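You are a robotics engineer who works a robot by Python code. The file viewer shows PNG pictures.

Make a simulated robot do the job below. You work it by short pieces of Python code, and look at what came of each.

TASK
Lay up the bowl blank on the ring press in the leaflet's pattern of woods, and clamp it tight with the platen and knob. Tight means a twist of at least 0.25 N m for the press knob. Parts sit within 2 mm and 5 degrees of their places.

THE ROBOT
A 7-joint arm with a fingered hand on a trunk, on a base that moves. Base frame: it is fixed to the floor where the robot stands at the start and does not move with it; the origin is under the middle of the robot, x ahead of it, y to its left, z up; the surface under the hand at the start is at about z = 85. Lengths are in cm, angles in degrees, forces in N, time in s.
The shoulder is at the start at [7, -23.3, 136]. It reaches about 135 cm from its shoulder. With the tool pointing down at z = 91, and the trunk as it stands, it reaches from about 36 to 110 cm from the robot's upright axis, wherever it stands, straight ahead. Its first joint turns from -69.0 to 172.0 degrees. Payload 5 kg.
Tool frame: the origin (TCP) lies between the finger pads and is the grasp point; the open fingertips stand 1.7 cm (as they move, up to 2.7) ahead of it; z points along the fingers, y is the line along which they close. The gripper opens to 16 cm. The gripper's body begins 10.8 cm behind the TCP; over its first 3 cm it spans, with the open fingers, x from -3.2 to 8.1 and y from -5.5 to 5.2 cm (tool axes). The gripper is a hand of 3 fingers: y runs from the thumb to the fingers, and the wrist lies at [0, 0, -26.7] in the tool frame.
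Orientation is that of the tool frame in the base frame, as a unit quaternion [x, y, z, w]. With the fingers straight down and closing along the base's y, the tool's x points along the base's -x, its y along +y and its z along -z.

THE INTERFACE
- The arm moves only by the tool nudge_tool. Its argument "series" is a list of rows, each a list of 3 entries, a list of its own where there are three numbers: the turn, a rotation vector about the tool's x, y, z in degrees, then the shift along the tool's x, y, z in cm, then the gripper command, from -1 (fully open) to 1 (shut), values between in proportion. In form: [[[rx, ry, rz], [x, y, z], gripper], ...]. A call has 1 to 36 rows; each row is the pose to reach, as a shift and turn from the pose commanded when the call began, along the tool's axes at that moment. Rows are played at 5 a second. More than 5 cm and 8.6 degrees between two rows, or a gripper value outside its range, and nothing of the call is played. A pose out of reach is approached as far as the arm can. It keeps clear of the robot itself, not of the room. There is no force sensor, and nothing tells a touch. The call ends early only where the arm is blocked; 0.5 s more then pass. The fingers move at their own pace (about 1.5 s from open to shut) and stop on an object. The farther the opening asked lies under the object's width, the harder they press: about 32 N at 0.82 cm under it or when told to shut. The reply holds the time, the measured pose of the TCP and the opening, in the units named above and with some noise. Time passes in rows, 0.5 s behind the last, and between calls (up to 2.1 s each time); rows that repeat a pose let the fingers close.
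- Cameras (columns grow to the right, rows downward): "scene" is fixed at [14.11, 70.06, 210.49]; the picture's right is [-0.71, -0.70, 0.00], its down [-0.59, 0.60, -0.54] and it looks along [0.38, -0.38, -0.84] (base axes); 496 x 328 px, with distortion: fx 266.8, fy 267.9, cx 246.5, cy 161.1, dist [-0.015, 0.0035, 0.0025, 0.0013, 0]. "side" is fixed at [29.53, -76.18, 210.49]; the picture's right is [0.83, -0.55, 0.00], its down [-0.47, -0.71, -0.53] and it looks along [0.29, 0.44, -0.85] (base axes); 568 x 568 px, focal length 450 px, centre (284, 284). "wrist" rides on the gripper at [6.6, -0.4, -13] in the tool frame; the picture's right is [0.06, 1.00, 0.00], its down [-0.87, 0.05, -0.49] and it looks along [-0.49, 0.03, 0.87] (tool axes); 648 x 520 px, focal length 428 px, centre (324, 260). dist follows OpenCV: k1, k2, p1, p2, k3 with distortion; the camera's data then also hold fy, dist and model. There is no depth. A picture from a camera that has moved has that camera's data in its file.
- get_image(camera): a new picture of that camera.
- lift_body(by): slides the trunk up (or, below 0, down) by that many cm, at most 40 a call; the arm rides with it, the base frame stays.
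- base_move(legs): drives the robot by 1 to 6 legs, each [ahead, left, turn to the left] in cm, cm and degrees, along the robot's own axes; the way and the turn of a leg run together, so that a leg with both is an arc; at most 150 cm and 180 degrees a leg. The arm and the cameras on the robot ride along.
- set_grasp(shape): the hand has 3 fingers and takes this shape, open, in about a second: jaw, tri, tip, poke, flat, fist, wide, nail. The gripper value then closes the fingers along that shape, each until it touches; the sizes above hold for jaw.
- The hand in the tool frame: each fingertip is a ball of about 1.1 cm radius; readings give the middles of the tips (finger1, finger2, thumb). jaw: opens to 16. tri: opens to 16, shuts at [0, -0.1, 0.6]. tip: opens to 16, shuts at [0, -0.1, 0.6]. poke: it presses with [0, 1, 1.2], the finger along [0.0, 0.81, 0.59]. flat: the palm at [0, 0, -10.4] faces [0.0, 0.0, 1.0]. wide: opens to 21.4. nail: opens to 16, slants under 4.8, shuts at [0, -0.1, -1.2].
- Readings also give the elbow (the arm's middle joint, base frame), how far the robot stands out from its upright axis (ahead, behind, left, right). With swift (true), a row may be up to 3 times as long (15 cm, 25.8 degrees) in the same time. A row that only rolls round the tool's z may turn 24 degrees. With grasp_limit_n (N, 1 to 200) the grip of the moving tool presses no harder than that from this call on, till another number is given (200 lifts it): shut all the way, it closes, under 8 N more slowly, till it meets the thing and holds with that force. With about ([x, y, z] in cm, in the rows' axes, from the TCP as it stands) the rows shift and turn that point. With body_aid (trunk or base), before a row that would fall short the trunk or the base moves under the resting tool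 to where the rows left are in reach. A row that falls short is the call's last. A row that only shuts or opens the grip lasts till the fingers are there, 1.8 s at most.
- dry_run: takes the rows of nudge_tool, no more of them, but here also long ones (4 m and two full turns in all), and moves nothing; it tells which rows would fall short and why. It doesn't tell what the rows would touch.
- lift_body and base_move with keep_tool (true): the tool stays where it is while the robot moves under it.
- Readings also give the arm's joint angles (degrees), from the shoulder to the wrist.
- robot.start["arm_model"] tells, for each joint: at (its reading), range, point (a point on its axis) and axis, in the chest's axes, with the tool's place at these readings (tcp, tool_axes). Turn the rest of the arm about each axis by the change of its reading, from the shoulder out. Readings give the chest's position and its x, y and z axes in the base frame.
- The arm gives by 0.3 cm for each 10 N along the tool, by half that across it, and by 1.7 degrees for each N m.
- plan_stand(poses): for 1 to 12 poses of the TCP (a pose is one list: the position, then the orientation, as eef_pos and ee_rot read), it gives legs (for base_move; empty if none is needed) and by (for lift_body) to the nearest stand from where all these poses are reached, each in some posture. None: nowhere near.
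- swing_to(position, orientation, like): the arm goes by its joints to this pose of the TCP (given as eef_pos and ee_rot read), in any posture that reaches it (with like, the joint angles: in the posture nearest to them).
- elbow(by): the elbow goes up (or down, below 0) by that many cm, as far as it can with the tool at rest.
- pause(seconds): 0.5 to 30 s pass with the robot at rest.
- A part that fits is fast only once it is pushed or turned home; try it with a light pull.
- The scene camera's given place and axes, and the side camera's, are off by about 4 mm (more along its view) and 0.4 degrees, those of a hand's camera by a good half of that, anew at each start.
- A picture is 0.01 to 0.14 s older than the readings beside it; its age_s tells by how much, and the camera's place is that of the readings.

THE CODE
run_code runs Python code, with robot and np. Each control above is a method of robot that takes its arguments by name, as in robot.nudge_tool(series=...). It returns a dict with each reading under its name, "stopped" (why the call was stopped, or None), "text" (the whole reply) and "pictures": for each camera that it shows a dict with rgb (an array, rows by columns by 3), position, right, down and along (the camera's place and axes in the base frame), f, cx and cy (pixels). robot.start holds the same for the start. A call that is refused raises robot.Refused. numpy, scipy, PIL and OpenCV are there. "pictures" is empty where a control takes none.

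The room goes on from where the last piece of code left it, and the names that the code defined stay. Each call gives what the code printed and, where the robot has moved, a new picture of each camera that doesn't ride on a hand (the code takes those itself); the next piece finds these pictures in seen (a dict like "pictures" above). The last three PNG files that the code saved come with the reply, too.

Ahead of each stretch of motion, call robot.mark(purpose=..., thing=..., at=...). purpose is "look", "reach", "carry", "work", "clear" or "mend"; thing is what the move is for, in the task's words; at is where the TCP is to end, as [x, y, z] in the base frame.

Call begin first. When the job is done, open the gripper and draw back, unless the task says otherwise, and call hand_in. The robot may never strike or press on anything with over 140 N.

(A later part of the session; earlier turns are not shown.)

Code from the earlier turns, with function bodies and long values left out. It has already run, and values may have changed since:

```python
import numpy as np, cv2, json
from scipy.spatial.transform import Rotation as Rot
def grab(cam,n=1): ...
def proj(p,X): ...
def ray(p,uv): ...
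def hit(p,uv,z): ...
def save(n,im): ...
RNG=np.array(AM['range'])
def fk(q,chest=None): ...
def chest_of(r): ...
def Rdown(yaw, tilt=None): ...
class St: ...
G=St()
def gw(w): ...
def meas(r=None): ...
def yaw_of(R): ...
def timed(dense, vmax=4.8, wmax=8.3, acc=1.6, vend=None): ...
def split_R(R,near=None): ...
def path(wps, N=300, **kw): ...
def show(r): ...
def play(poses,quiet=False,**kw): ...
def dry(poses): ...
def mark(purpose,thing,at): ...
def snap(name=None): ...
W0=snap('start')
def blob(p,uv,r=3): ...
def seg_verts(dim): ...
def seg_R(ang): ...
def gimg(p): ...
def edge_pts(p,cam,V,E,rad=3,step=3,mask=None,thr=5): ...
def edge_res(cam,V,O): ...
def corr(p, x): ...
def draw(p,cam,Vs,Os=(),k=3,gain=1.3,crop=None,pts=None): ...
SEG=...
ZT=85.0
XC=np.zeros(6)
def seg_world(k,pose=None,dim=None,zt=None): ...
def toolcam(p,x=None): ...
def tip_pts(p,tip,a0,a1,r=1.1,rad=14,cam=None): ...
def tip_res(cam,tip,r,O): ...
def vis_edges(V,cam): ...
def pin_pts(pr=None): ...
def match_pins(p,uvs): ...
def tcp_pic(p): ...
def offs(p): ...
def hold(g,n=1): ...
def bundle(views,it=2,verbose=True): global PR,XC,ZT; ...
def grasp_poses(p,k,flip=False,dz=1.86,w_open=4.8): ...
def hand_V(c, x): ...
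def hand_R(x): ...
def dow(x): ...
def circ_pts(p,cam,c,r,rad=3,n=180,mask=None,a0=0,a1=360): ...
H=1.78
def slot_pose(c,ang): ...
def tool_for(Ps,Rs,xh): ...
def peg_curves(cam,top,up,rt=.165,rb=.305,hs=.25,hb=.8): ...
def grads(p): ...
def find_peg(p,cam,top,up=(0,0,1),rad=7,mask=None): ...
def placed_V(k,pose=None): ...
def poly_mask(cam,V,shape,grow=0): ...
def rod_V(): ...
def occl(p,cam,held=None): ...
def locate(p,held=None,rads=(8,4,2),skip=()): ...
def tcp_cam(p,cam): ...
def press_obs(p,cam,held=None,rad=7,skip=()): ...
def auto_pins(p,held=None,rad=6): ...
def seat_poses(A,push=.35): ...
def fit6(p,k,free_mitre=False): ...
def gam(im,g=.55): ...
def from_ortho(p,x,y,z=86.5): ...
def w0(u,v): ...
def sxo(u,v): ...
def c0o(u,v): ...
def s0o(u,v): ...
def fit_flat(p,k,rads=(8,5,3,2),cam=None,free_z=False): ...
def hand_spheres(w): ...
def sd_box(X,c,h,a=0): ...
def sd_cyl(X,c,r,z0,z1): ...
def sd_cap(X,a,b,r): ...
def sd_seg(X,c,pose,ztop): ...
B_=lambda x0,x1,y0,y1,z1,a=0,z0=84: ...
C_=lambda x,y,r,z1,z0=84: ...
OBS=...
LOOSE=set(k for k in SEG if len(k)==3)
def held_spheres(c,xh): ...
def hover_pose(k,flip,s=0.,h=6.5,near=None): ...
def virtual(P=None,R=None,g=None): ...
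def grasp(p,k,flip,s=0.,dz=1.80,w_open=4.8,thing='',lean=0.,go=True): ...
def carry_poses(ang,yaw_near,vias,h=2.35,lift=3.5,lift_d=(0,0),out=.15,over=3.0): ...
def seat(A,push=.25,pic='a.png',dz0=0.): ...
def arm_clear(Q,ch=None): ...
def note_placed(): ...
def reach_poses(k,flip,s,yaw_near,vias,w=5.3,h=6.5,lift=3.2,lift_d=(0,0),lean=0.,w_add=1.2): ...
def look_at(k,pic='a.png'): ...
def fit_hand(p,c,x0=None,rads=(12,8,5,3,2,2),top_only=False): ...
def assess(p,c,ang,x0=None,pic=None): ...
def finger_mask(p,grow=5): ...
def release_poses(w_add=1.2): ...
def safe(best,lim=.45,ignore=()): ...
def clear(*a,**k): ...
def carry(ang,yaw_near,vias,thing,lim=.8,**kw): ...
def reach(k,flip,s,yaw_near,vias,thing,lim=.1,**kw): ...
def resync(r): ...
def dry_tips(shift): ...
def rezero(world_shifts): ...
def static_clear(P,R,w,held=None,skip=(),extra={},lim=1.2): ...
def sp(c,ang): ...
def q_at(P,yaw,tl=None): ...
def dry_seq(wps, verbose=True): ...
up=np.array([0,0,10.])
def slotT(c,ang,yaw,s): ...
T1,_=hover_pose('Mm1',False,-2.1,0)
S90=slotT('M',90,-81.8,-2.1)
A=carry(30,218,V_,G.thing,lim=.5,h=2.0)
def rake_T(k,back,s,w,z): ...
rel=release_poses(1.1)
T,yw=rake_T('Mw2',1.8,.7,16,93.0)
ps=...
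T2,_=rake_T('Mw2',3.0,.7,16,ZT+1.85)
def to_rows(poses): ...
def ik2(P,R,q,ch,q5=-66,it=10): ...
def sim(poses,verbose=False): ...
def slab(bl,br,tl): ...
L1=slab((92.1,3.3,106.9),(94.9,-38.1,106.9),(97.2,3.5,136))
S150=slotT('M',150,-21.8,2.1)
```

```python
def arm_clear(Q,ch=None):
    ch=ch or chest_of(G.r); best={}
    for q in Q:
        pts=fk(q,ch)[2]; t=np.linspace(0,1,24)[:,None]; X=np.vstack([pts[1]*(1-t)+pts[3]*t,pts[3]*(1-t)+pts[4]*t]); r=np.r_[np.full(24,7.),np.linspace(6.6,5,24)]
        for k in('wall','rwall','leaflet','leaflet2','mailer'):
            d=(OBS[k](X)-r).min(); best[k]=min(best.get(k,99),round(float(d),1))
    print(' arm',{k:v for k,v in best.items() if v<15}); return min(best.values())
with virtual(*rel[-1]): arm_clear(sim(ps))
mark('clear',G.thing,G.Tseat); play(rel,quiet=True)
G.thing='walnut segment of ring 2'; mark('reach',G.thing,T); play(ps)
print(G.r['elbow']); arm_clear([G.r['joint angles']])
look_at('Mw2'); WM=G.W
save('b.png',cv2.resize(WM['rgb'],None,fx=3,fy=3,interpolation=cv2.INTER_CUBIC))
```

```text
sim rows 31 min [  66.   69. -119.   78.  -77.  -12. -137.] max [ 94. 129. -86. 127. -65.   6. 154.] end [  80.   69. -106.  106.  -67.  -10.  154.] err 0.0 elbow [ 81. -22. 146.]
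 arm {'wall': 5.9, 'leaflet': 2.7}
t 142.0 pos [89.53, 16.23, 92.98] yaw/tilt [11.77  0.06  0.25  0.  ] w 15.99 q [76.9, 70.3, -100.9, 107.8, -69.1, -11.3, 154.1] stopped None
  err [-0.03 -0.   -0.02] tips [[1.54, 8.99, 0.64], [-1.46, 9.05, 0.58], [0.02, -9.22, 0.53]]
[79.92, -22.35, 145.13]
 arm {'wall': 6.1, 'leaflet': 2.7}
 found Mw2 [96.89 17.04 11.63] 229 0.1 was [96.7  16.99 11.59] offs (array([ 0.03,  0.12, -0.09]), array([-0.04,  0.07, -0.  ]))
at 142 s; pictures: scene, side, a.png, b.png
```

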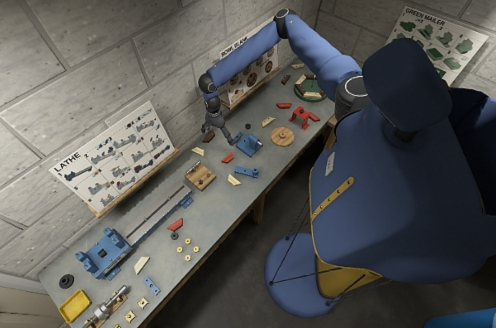

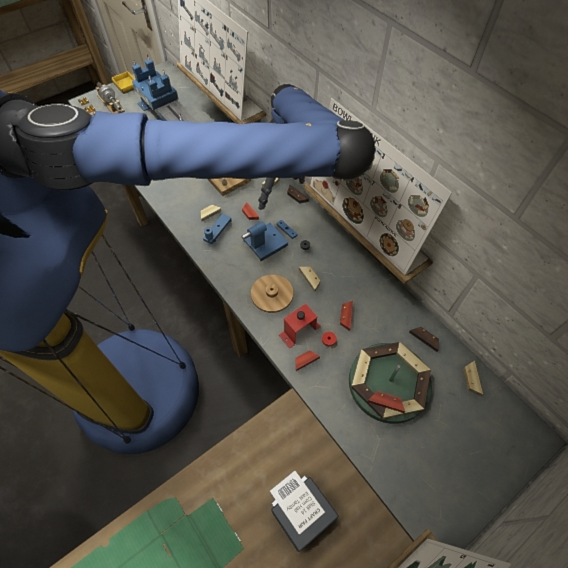

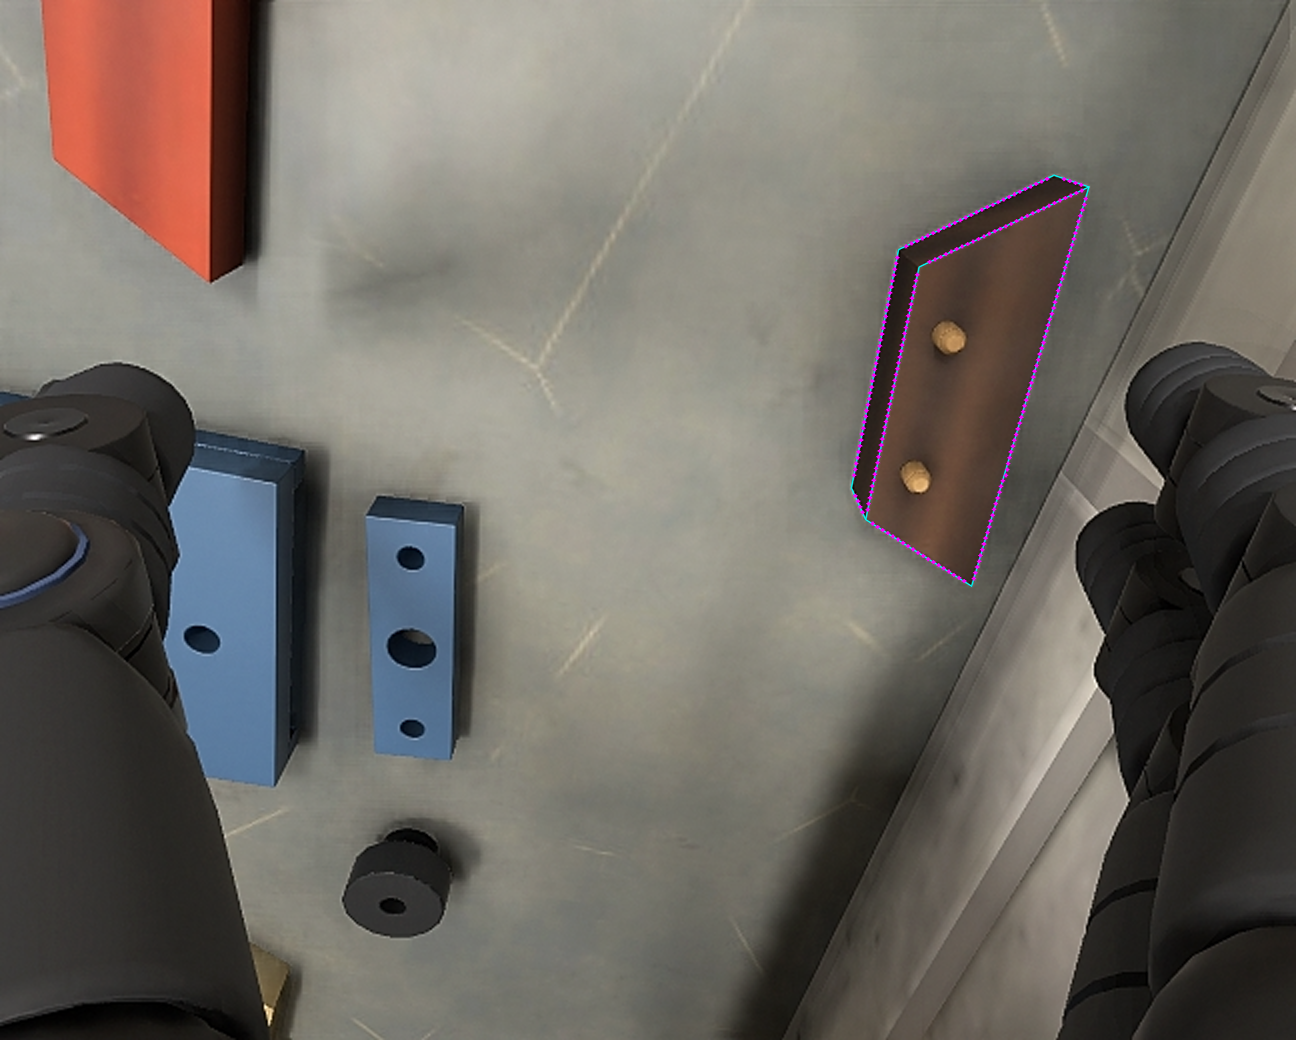

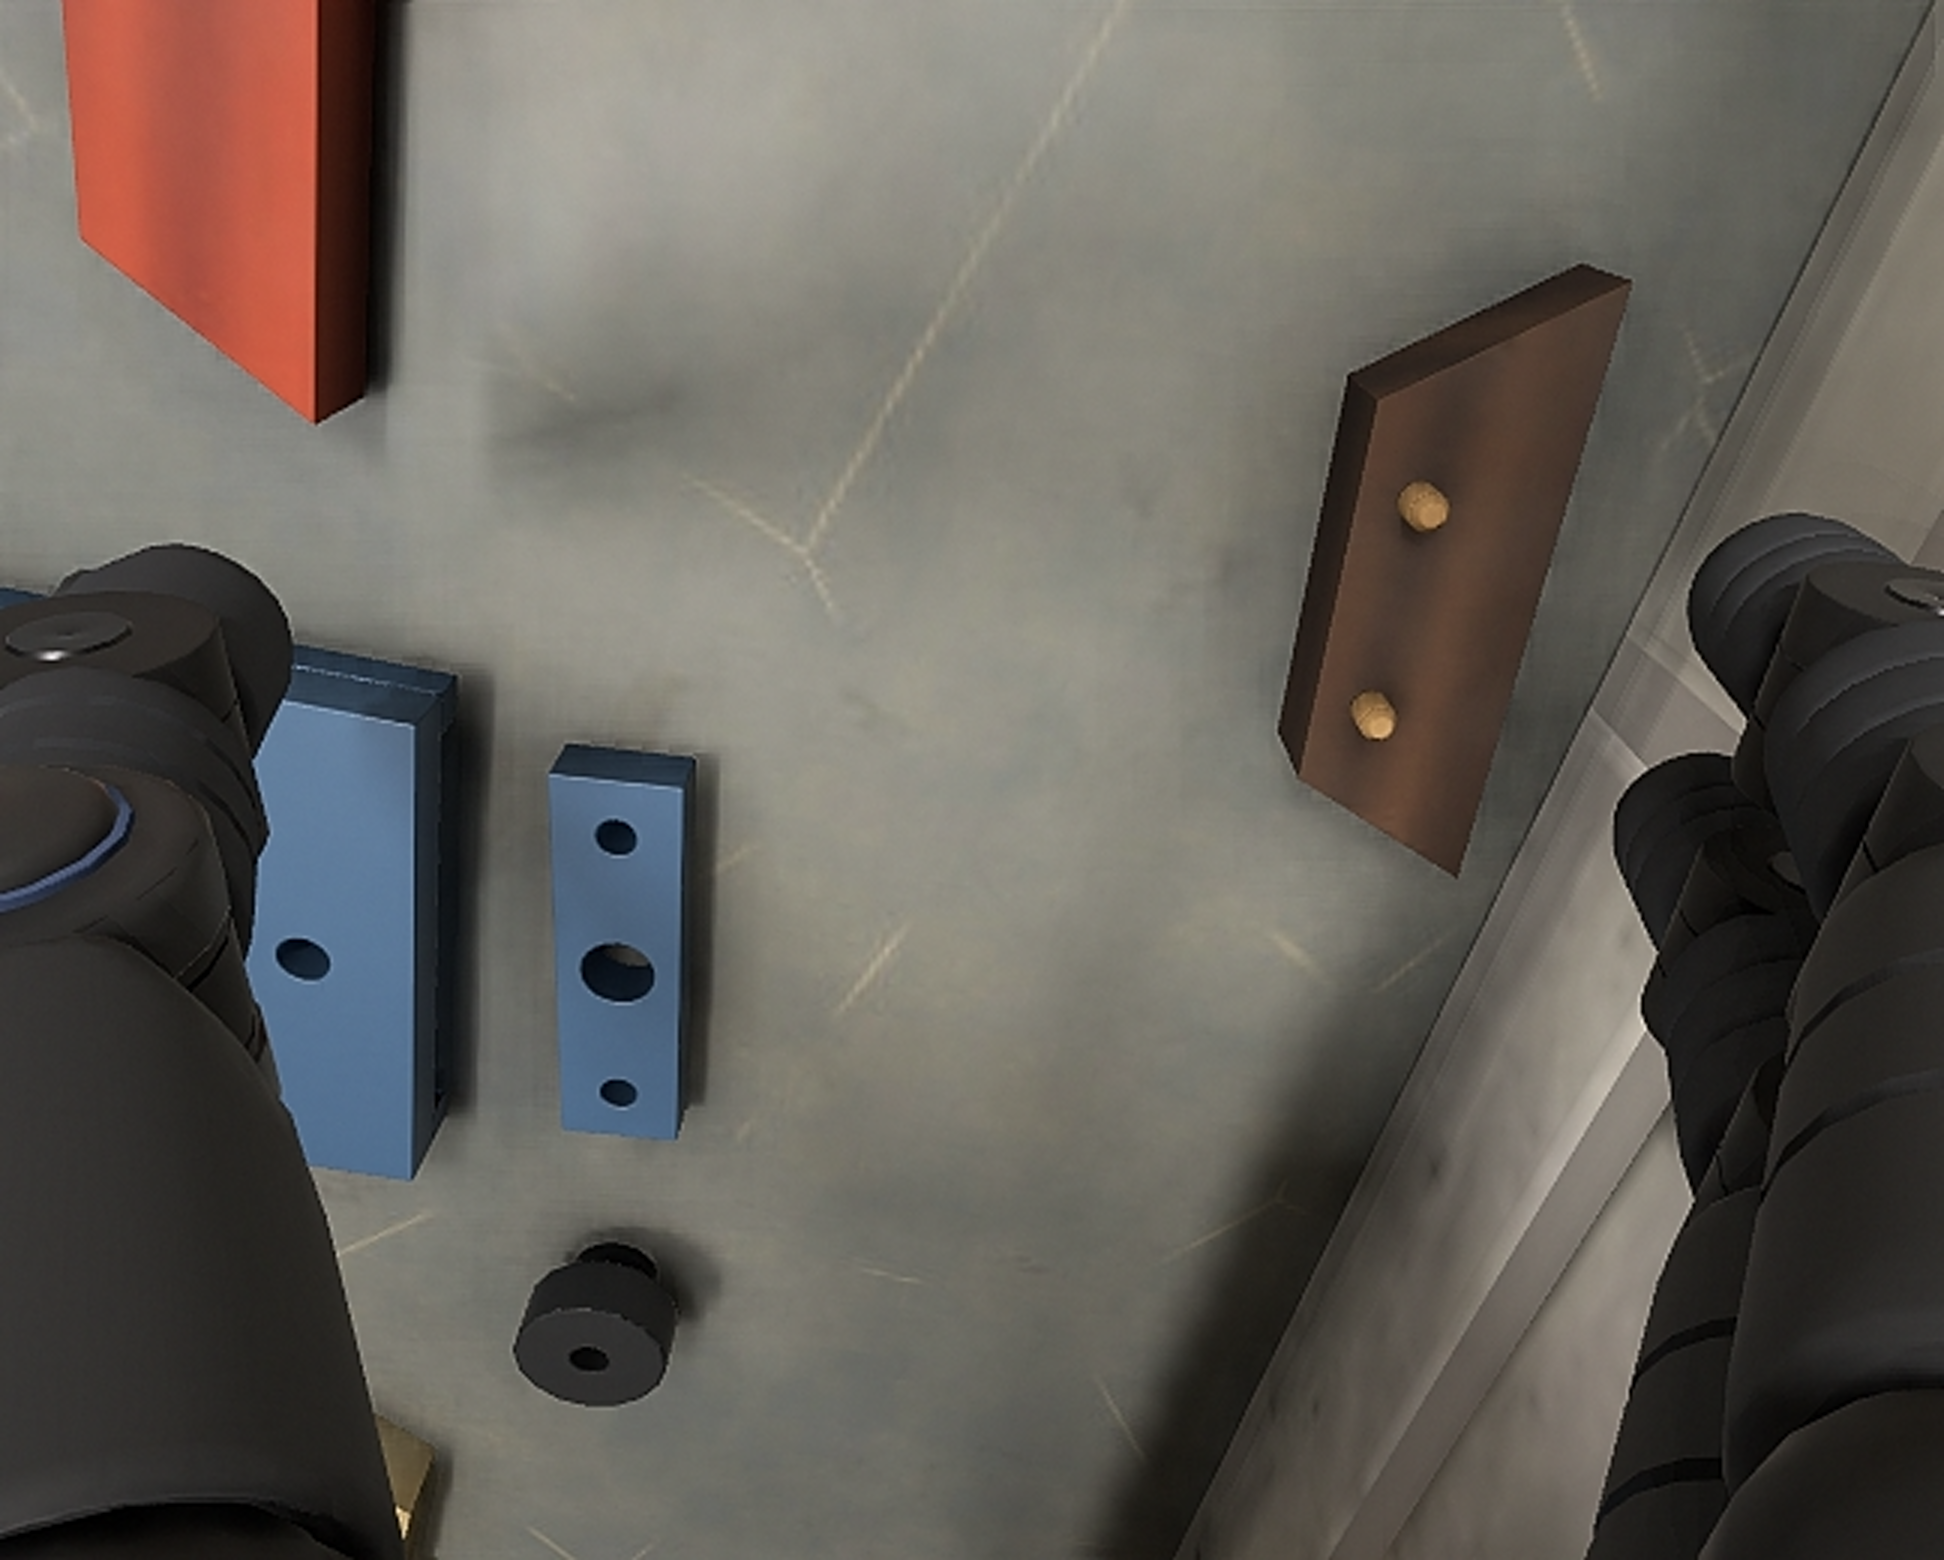

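```python
def line_hit(pa,uv,pb,u1,u2):
    n=np.cross(ray(pb,np.array(u1)),ray(pb,np.array(u2))); d=ray(pa,np.array(uv)); t=n@(pb['position']-pa['position'])/(n@d); return pa['position']+t*d
c0,cm=corr(W0,XC),corr(WM,XC)
print(line_hit(c0,np.array([700,1233])/3,cm,np.array([1372,1555])/3,np.array([1660,1110])/3), line_hit(c0,np.array([700,1207])/3,cm,np.array([1330,1545])/3,np.array([1645,1030])/3))
print(line_hit(c0,np.array([877,1160])/3,cm,np.array([1632,640])/3,np.array([1745,725])/3), line_hit(c0,np.array([841,1160])/3,cm,np.array([1595,712])/3,np.array([1650,772])/3))
print('bench edge',hit(cm,np.array([[1932,0],[1595,708],[1178,1556]])/3,ZT))
ch=chest_of(G.r)
for lean in(0,5,-5):
    for q5 in(-62,-69,-76,-82):
        T2,yw=rake_T('Mw2',2.9,.7,16,ZT+1.9); q,e=ik2(T2,Rdown(yw,lean*Rdown(yw)[:,1]),G.r['joint angles'],ch,q5=q5,it=60); print(lean,q5,q.round(),fk(q,ch)[2][3].round(),fk(q,ch)[2][4].round(),end=''); arm_clear([q])
S2=grab('side'); C2=grab('scene'); pts=fk(G.r['joint angles'],ch)[2]; ims=[]
for p in(S2,C2):
    im=cv2.resize(p['rgb'],None,fx=5,fy=5,interpolation=cv2.INTER_CUBIC)
    for t in np.linspace(0,1,6):
        X=pts[3]*(1-t)+pts[4]*t; u=proj(p,X)*5; r=(6.6-1.6*t)/((X-p['position'])@p['along'])*p['f']*5; cv2.circle(im,tuple(u.astype(int).tolist()),int(r),(255,255,0),1)
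    ims.append(im[300:1200,1200:2100] if p is S2 else im[0:900,800:1700])
save('a.png',np.hstack(ims))
```

```text
[102.3    9.78  90.54] [102.87   9.41  88.69]
[102.33  16.61  86.19] [102.06  15.08  86.54]
bench edge [[100.48  26.6   85.04]
 [101.3   15.56  85.04]
 [102.95 -11.38  85.04]]
0 -62 [  76.   67. -106.  102.  -62.  -11.  151.] [ 82. -20. 143.] [ 93.  16. 123.] arm {'wall': 4.5, 'leaflet': 0.9}
0 -69 [ 63.  68. -89. 101. -68. -15. 149.] [ 80. -21. 139.] [ 93.  16. 123.] arm {'wall': 4.0, 'leaflet': 0.6}
0 -76 [ 50.  67. -71. 100. -74. -18. 147.] [ 78. -23. 135.] [ 94.  15. 123.] arm {'wall': 3.5, 'leaflet': 0.3}
0 -82 [ 39.  64. -55.  99. -80. -22. 145.] [ 77. -23. 131.] [ 94.  15. 122.] arm {'wall': 3.1, 'leaflet': 0.1}
5 -62 [ 65.  70. -93. 102. -61. -11. 146.] [ 80. -23. 141.] [ 93.  13. 123.] arm {'wall': 4.2, 'leaflet': -0.2}
5 -69 [ 51.  70. -75. 101. -67. -14. 144.] [ 78. -24. 137.] [ 93.  13. 123.] arm {'wall': 3.8, 'leaflet': -0.5}
5 -76 [ 38.  67. -56. 100. -73. -17. 142.] [ 76. -25. 132.] [ 94.  12. 122.] arm {'wall': 3.3, 'leaflet': -0.9}
5 -82 [ 28.  64. -41.  99. -80. -21. 140.] [ 74. -25. 128.] [ 94.  12. 122.] arm {'wall': 2.9, 'leaflet': -1.2}
-5 -62 [  84.   62. -118.  101.  -62.  -11.  156.] [ 84. -16. 146.] [ 92.  19. 123.] arm {'wall': 4.9, 'leaflet': 1.9}
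-5 -69 [  73.   64. -102.  101.  -69.  -15.  154.] [ 82. -18. 141.] [ 92.  19. 123.] arm {'wall': 4.4, 'leaflet': 1.5}
-5 -76 [ 60.  65. -85. 100. -75. -18. 151.] [ 81. -19. 137.] [ 93.  19. 123.] arm {'wall': 3.8, 'leaflet': 1.2}
-5 -82 [ 50.  64. -70.  99. -81. -22. 150.] [ 79. -20. 133.] [ 94.  18. 122.] arm {'wall': 3.4, 'leaflet': 1.1}
at 142 s; pictures: a.png
```

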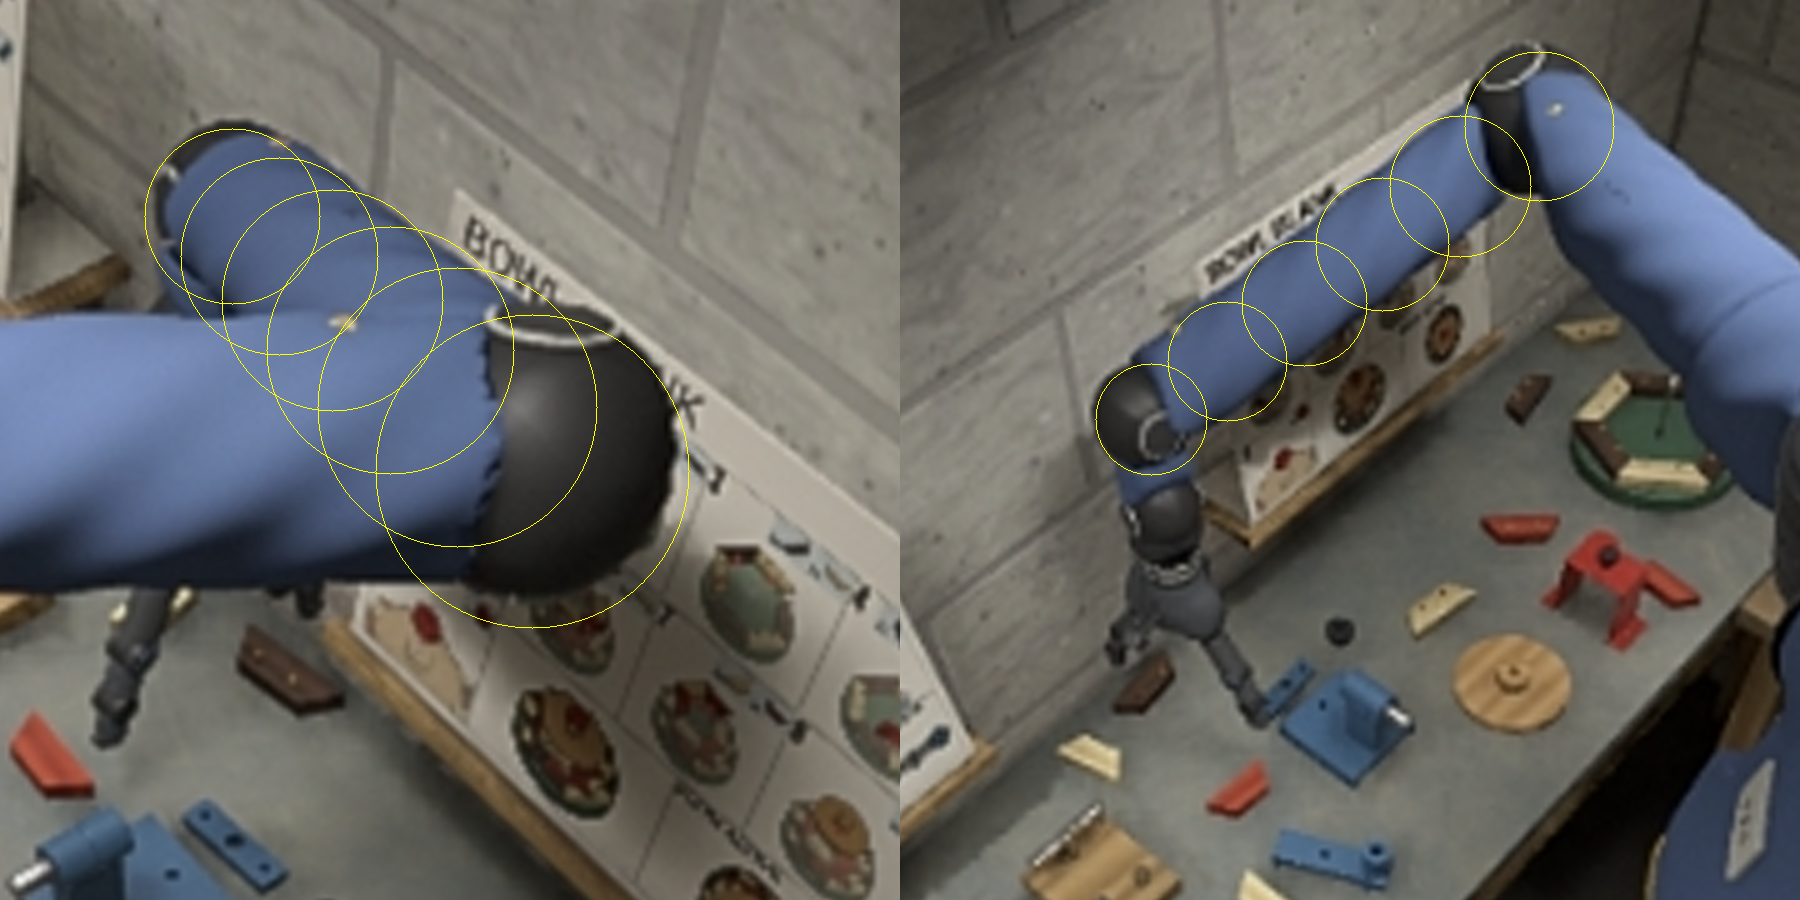

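```python
x,y,a=SEG['Mw2']; R0=Rdown(a); n_,t_=R0[:,1],R0[:,0]; c0_=np.array([x,y,0]); dP=offs(WM)[0]*[1,1,.5]
def rk(fing,w,z,s,lean,cap=99): # fing: ball centre along the normal, from the piece's first middle
    return (c0_+(fing-(w/2+.98))*n_+s*t_+[0,0,z]-dP,a,lean*n_,gw(w),cap)
w1=[rk(2.95,16,90.3,.8,-6),rk(3.0,16,ZT+2.03,.8,-7,1.4)]
ps1=path(w1); clear(ps1); arm_clear(sim(ps1))
with virtual(*ps1[-1]):
    ps2=path([rk(.3,13.2,ZT+2.0,.7,-5,1.3),rk(-5.65,6.2,ZT+1.88,.6,0,1.5)])
    clear(ps2,skip=('Mw2',)); arm_clear(sim(ps2)); print([round(8*(1-p[2]),1) for p in ps2])
with virtual(*ps2[-1]):
    ps3=path([(c0_+(-8.3+.06)*n_+2.1*t_+[0,0,ZT+1.82]-dP,a,None,gw(5.2),1.2)])
mark('work','walnut segment of ring 2, drawn away from the wall',ps3[-1][0])
play(ps1+ps2+ps3)
SEG['Mw2']=[x-8.3*n_[0],y-8.3*n_[1],a]
G.W=snap('Mw2 hover'); xf,O,e=fit_flat(G.W,'Mw2',rads=(25,15,8,5,3,2)); print(xf,len(O),e,SEG['Mw2'],offs(G.W))
save('a.png',draw(G.W,corr(G.W,XC),[seg_world('Mw2',xf[:3])],[O],k=2,gain=1.2))
```

```text
clearance {'wall': (0.88, 4, 'hand20'), 'Sr2': (1.32, 4, 'hand31'), 'Mw2': (0.22, 4, 'hand1')}
sim rows 5 min [  79.   62. -114.  101.  -70.  -13.  155.] max [  82.   68. -104.  106.  -66.  -11.  157.] end [  81.   62. -114.  101.  -66.  -13.  157.] err 0.0 elbow [ 84. -15. 145.]
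 arm {'wall': 4.8, 'leaflet': 2.0}
 clearance {'wall': (1.34, 0, 'hand20'), 'Sr2': (1.33, 0, 'hand31')}
sim rows 4 min [  72.   64. -106.  102.  -68.  -15.  153.] max [  75.   69. -102.  106.  -63.  -14.  155.] end [  72.   69. -102.  106.  -63.  -14.  153.] err 0.0 elbow [ 81. -22. 142.]
 arm {'wall': 5.2, 'leaflet': 2.1}
[np.float64(14.3), np.float64(11.3), np.float64(8.1), np.float64(6.2)]
t 144.9 pos [88.46, 17.44, 87.1] yaw/tilt [11.52  0.    0.    0.  ] w 5.96 q [71.4, 67.3, -101.3, 104.8, -63.9, -14.3, 153.4] stopped None
  err [0.09 0.13 0.19] tips [[1.5, 3.68, 0.63], [-1.53, 3.84, 0.59], [0.0, -4.57, 0.51]]
[89.24 15.07 20.52  0.  ] 45 0.8941848504681138 [np.float64(88.76325379080464), np.float64(15.365184175264414), np.float64(11.634690813062802)] (array([ 0.12,  0.  , -0.  ]), array([ 0.06, -0.02, -0.07]))
at 145 s; pictures: scene, side, a.png
```

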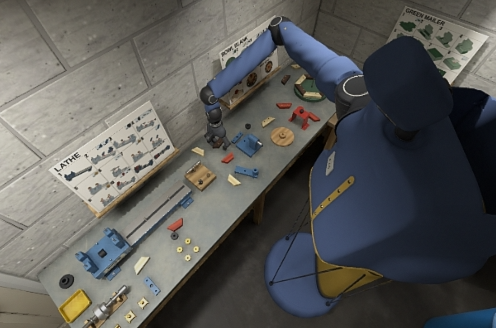

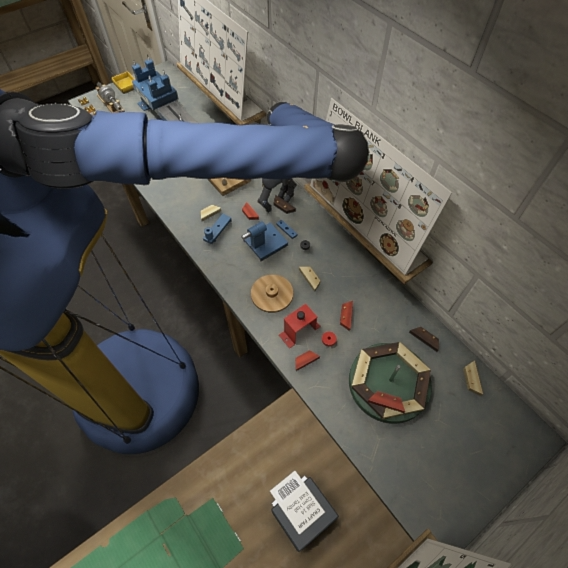

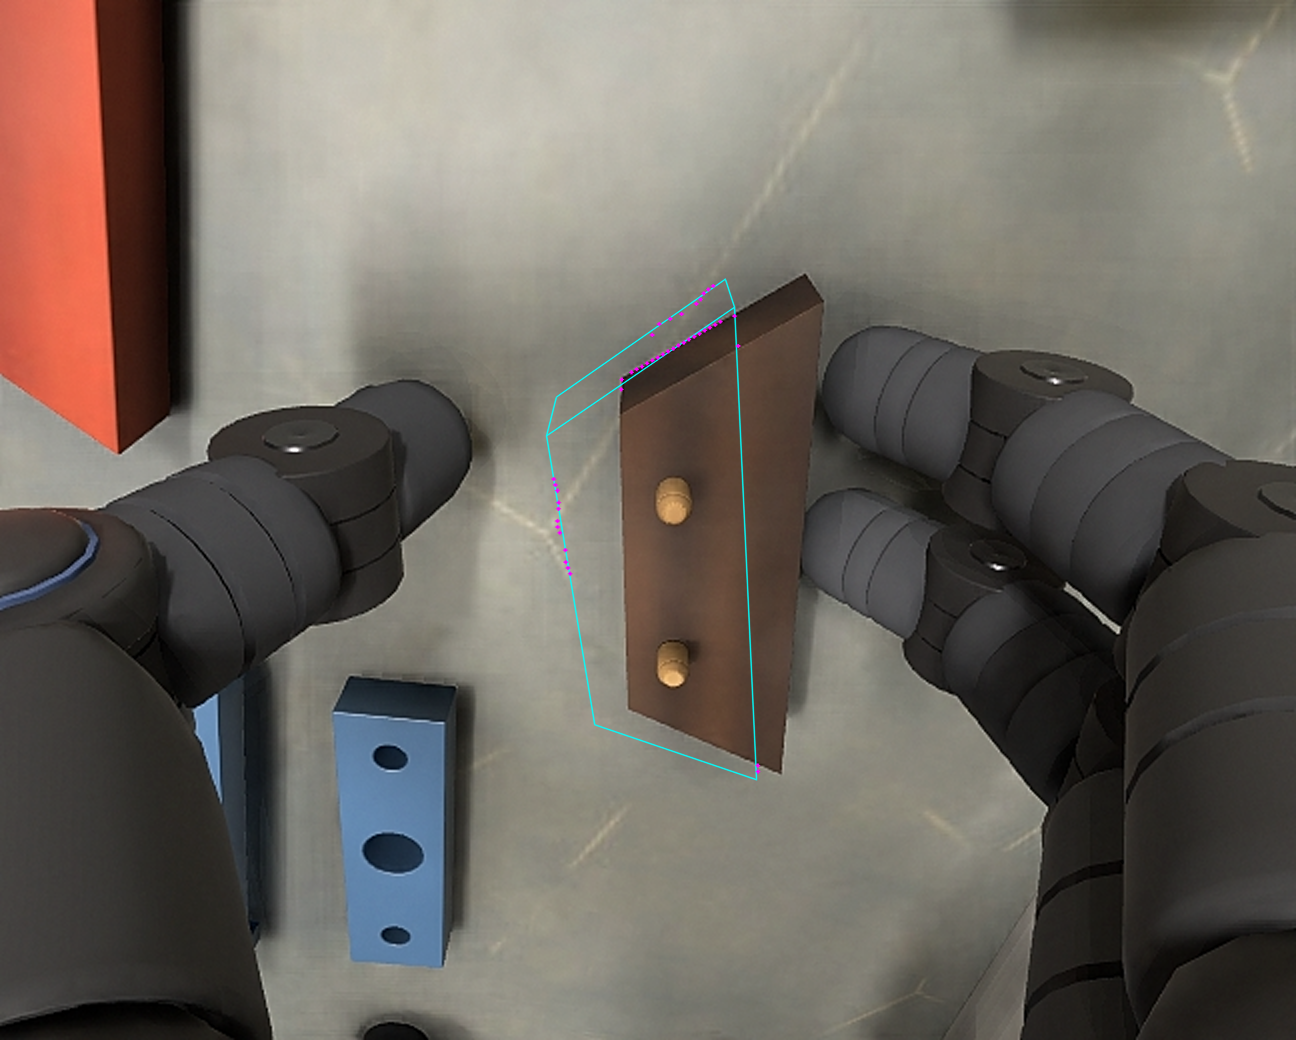

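```python
G.W=snap('Mw2 hover'); cam=corr(G.W,XC)
c=hit(cam,np.array([[823,301],[781,773],[629,709],[621,414]])/2,ZT+H); m=(c[:2].mean(0)+c[2:].mean(0))/2; d=c[0]-c[1]
SEG['Mw2']=[m[0],m[1],np.degrees(np.arctan2(d[1],d[0]))-90]; print(SEG['Mw2'])
xf,O,e=fit_flat(G.W,'Mw2',rads=(20,12,8,5,3,2)); print(xf,len(O),e,offs(G.W))
save('b.png',draw(G.W,cam,[seg_world('Mw2',xf[:3])],[O],k=2,gain=1.2))
if len(O)>100 and e<.3:
    SEG['Mw2']=list(xf[:3]); x,y,a=SEG['Mw2']; R0=Rdown(a); dP=offs(G.W)[0]*[1,1,0]+[0,0,.05]
    T=np.array([x,y,ZT+1.8])+2.1*R0[:,0]-dP; print(T-G.P,a-G.yaw)
    ps=path([(T,a,None,gw(4.6),1.0)]); ps.append((ps[-1][0],ps[-1][1],gw(2.2)))
    G.flip=False; mark('reach',G.thing,T); play(ps); LOOSE.discard('Mw2'); G.k='Mw2'
    q=snap('Mw2 grasp'); G.xh,O,e,dw=fit_hand(q,'M',[-2.1,0,.02,0,0,0],rads=(16,10,5,3,2,2)); print(G.xh,len(O),e,dw)
    save('a.png',draw(q,toolcam(q),[hand_V('M',G.xh)],[O],k=2,gain=1.2)); arm_clear([G.r['joint angles']])
```

```text
[np.float64(90.08582395001368), np.float64(15.619655556561863), np.float64(15.696118747707885)]
[89.48 15.39 17.34 -0.  ] 228 0.21117142945361334 (array([ 0.13,  0.03, -0.01]), array([ 0.05, -0.03, -0.06]))
[ 0.35  0.05 -0.11] 5.700471543844262
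t 147.4 pos [88.71, 17.33, 86.78] yaw/tilt [17.15 -0.05  0.32  0.  ] w 3.19 q [71.4, 67.1, -101.4, 104.2, -63.7, -13.8, 147.4] stopped None
  err [-0.01 -0.03 -0.01] tips [[1.51, 2.42, 0.56], [-1.46, 2.33, 0.46], [-0.05, -2.41, 0.25]]
[-2.12  0.09 -0.07  0.48  0.58  0.28] 247 0.10837205945415462 [[-0.5, -0.3], [0.1, 0.0]]
 arm {'wall': 6.4, 'leaflet': 2.4}
at 147 s; pictures: scene, side, b.png, a.png
```

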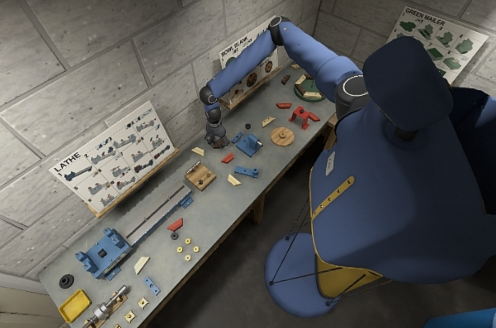

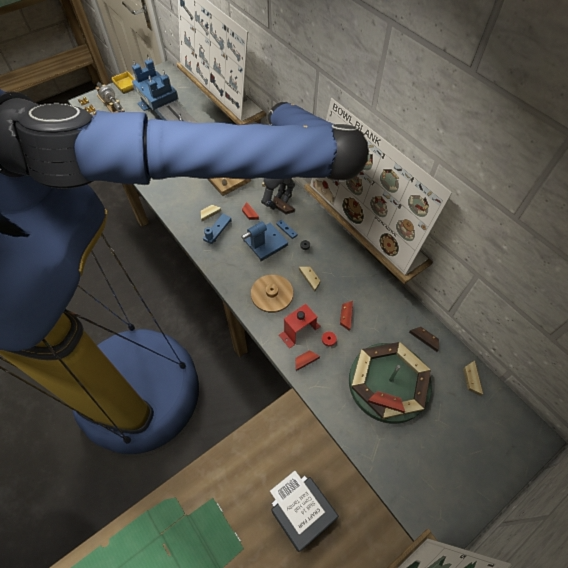

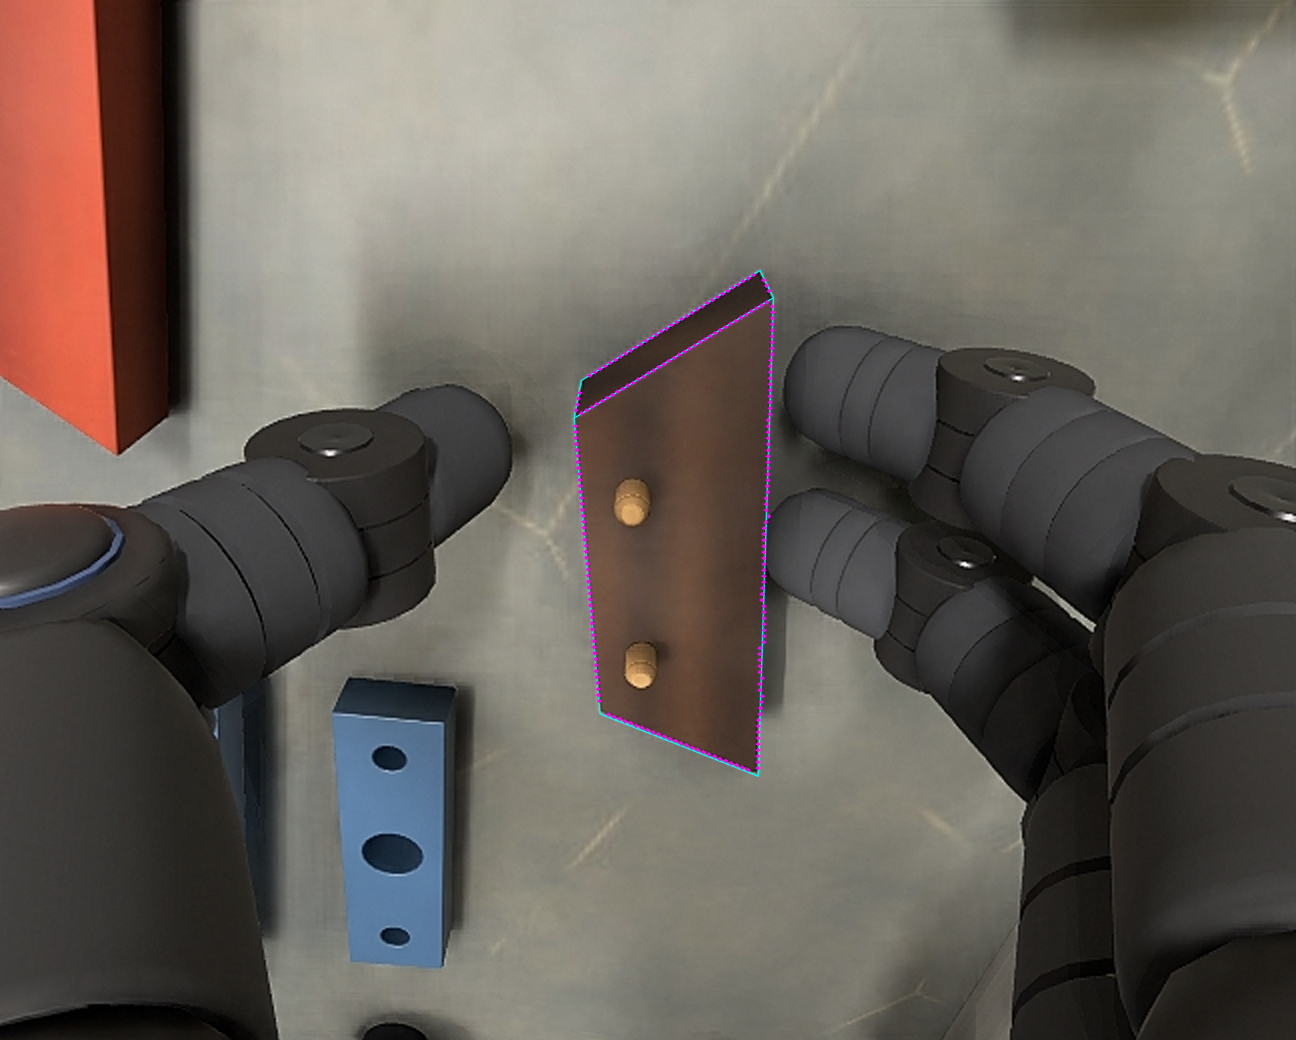

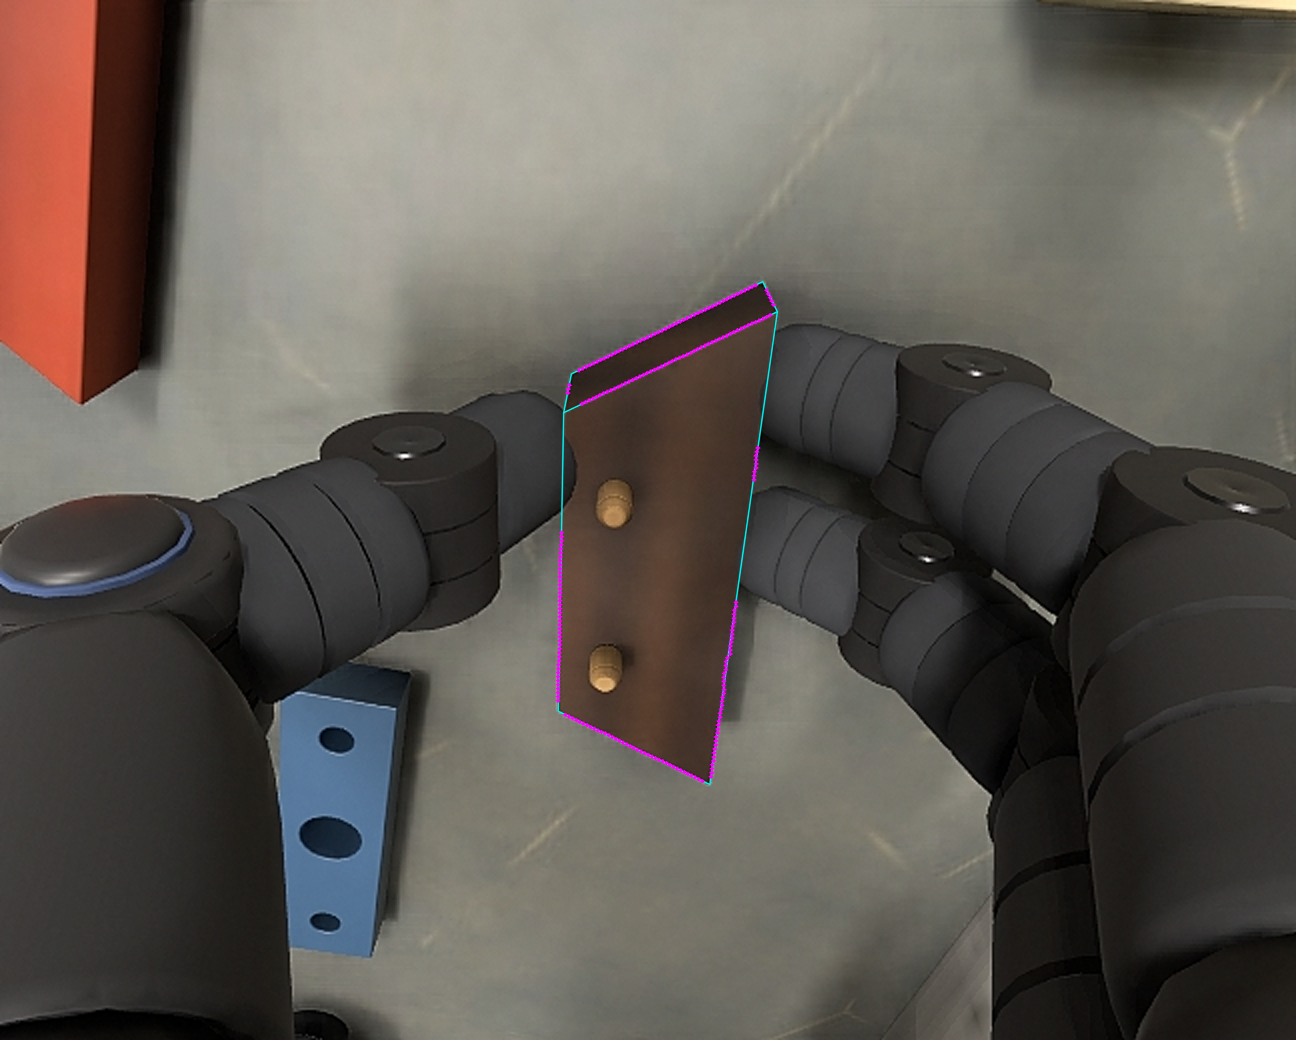

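```python
V_=[(83.5,15,98.5),(80.5,2,101.5),(81,-30,101.5),(85.5,-49,101)]
ps,T=carry_poses(150,-22,V_,h=2.0); m_=arm_clear(sim(ps)); assert m_>1.5
A=carry(150,-22,V_,G.thing,lim=.4,h=2.0)
if A['ok']: B=seat(A,pic='b.png',push=.3)
```

```text
clearance {'rod': (0.79, 22, 'hand40')}
sim rows 23 min [  71.   67. -120.   73.  -74.  -14.  111.] max [  94.  118. -100.  125.  -64.    8.  162.] end [  94.  115. -120.   73.  -65.    5.  111.] err 0.0 elbow [ 48. -51. 148.]
sim rows 23 min [  71.   67. -120.   73.  -74.  -14.  111.] max [  94.  118. -100.  125.  -64.    8.  162.] end [  94.  115. -120.   73.  -65.    5.  111.] err 0.0 elbow [ 48. -51. 148.]
 arm {'wall': 6.1, 'leaflet': 2.3}
 clearance {'rod': (0.79, 22, 'hand40')}
sim rows 23 min [  71.   67. -120.   73.  -74.  -14.  111.] max [  94.  118. -100.  125.  -64.    8.  162.] end [  94.  115. -120.   73.  -65.    5.  111.] err 0.0 elbow [ 48. -51. 148.]
t 153.0 pos [86.17, -57.48, 93.45] yaw/tilt [-21.35  -0.35   0.31   0.  ] w 3.16 q [80.4, 113.4, -116.8, 75.9, -56.1, 11.1, 116.5] stopped None
  err [ 0.06  0.06 -0.05] tips [[1.51, 2.42, 0.56], [-1.46, 2.33, 0.46], [-0.05, -2.41, 0.25]]
 in hand [-2.12  0.09 -0.06  0.72  0.61  0.25] 239 0.09 [[-0.1, -0.3], [0.0, -0.0]]
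 locate: shift [-0.06 -0.06  0.03] turn [-0.    0.17  0.01] pegs [[0.0, -0.3], [0.1, -0.9], [0.1, 0.4], [-0.1, 0.1]] rim 0 edges {'Lm1': (42, 0.21), 'Lw2': (15, 0.37), 'Lm2': (29, 0.44), 'Lw3': (56, 0.48), 'Lm3': (6, 1.16), 'Mr2': (17, 0.64)}
 piece - seat (along, outward, up) [-0.09  0.05  1.92] turn [-0.17 -0.1   0.15] tcp-cmd [-0.07  0.02 -0.13]
t 154.5 pos [86.01, -57.65, 91.48] yaw/tilt [-21.76  -0.38   0.16   0.  ] w 3.17 q [81.5, 112.4, -120.1, 74.9, -53.6, 11.6, 117.5] stopped None
  err [-0.03 -0.04  0.19] tips [[1.51, 2.42, 0.56], [-1.46, 2.33, 0.46], [-0.05, -2.41, 0.25]]
 in hand [-2.11  0.08 -0.09  0.38  0.89  0.25] 186 0.08 [[-0.1, -0.1], [-0.0, 0.0]]
 locate: shift [-0.06  0.01  0.01] turn [-0.08  0.12 -0.06] pegs [[0.1, -0.3], [-0.7, 0.2], [0.0, -0.6], [-0.1, 0.4], [0.1, 0.1]] rim 0 edges {'Lm1': (46, 0.22), 'Lw2': (31, 0.23), 'Lm2': (29, 0.25), 'Lw3': (57, 0.38), 'Mr2': (2, 0.73)}
 piece - seat (along, outward, up) [-0.06  0.    0.07] turn [ 0.44  0.16 -0.33] tcp-cmd [-0.03  0.06  0.2 ]
at 154 s; pictures: scene, side, a.png, b.png
```

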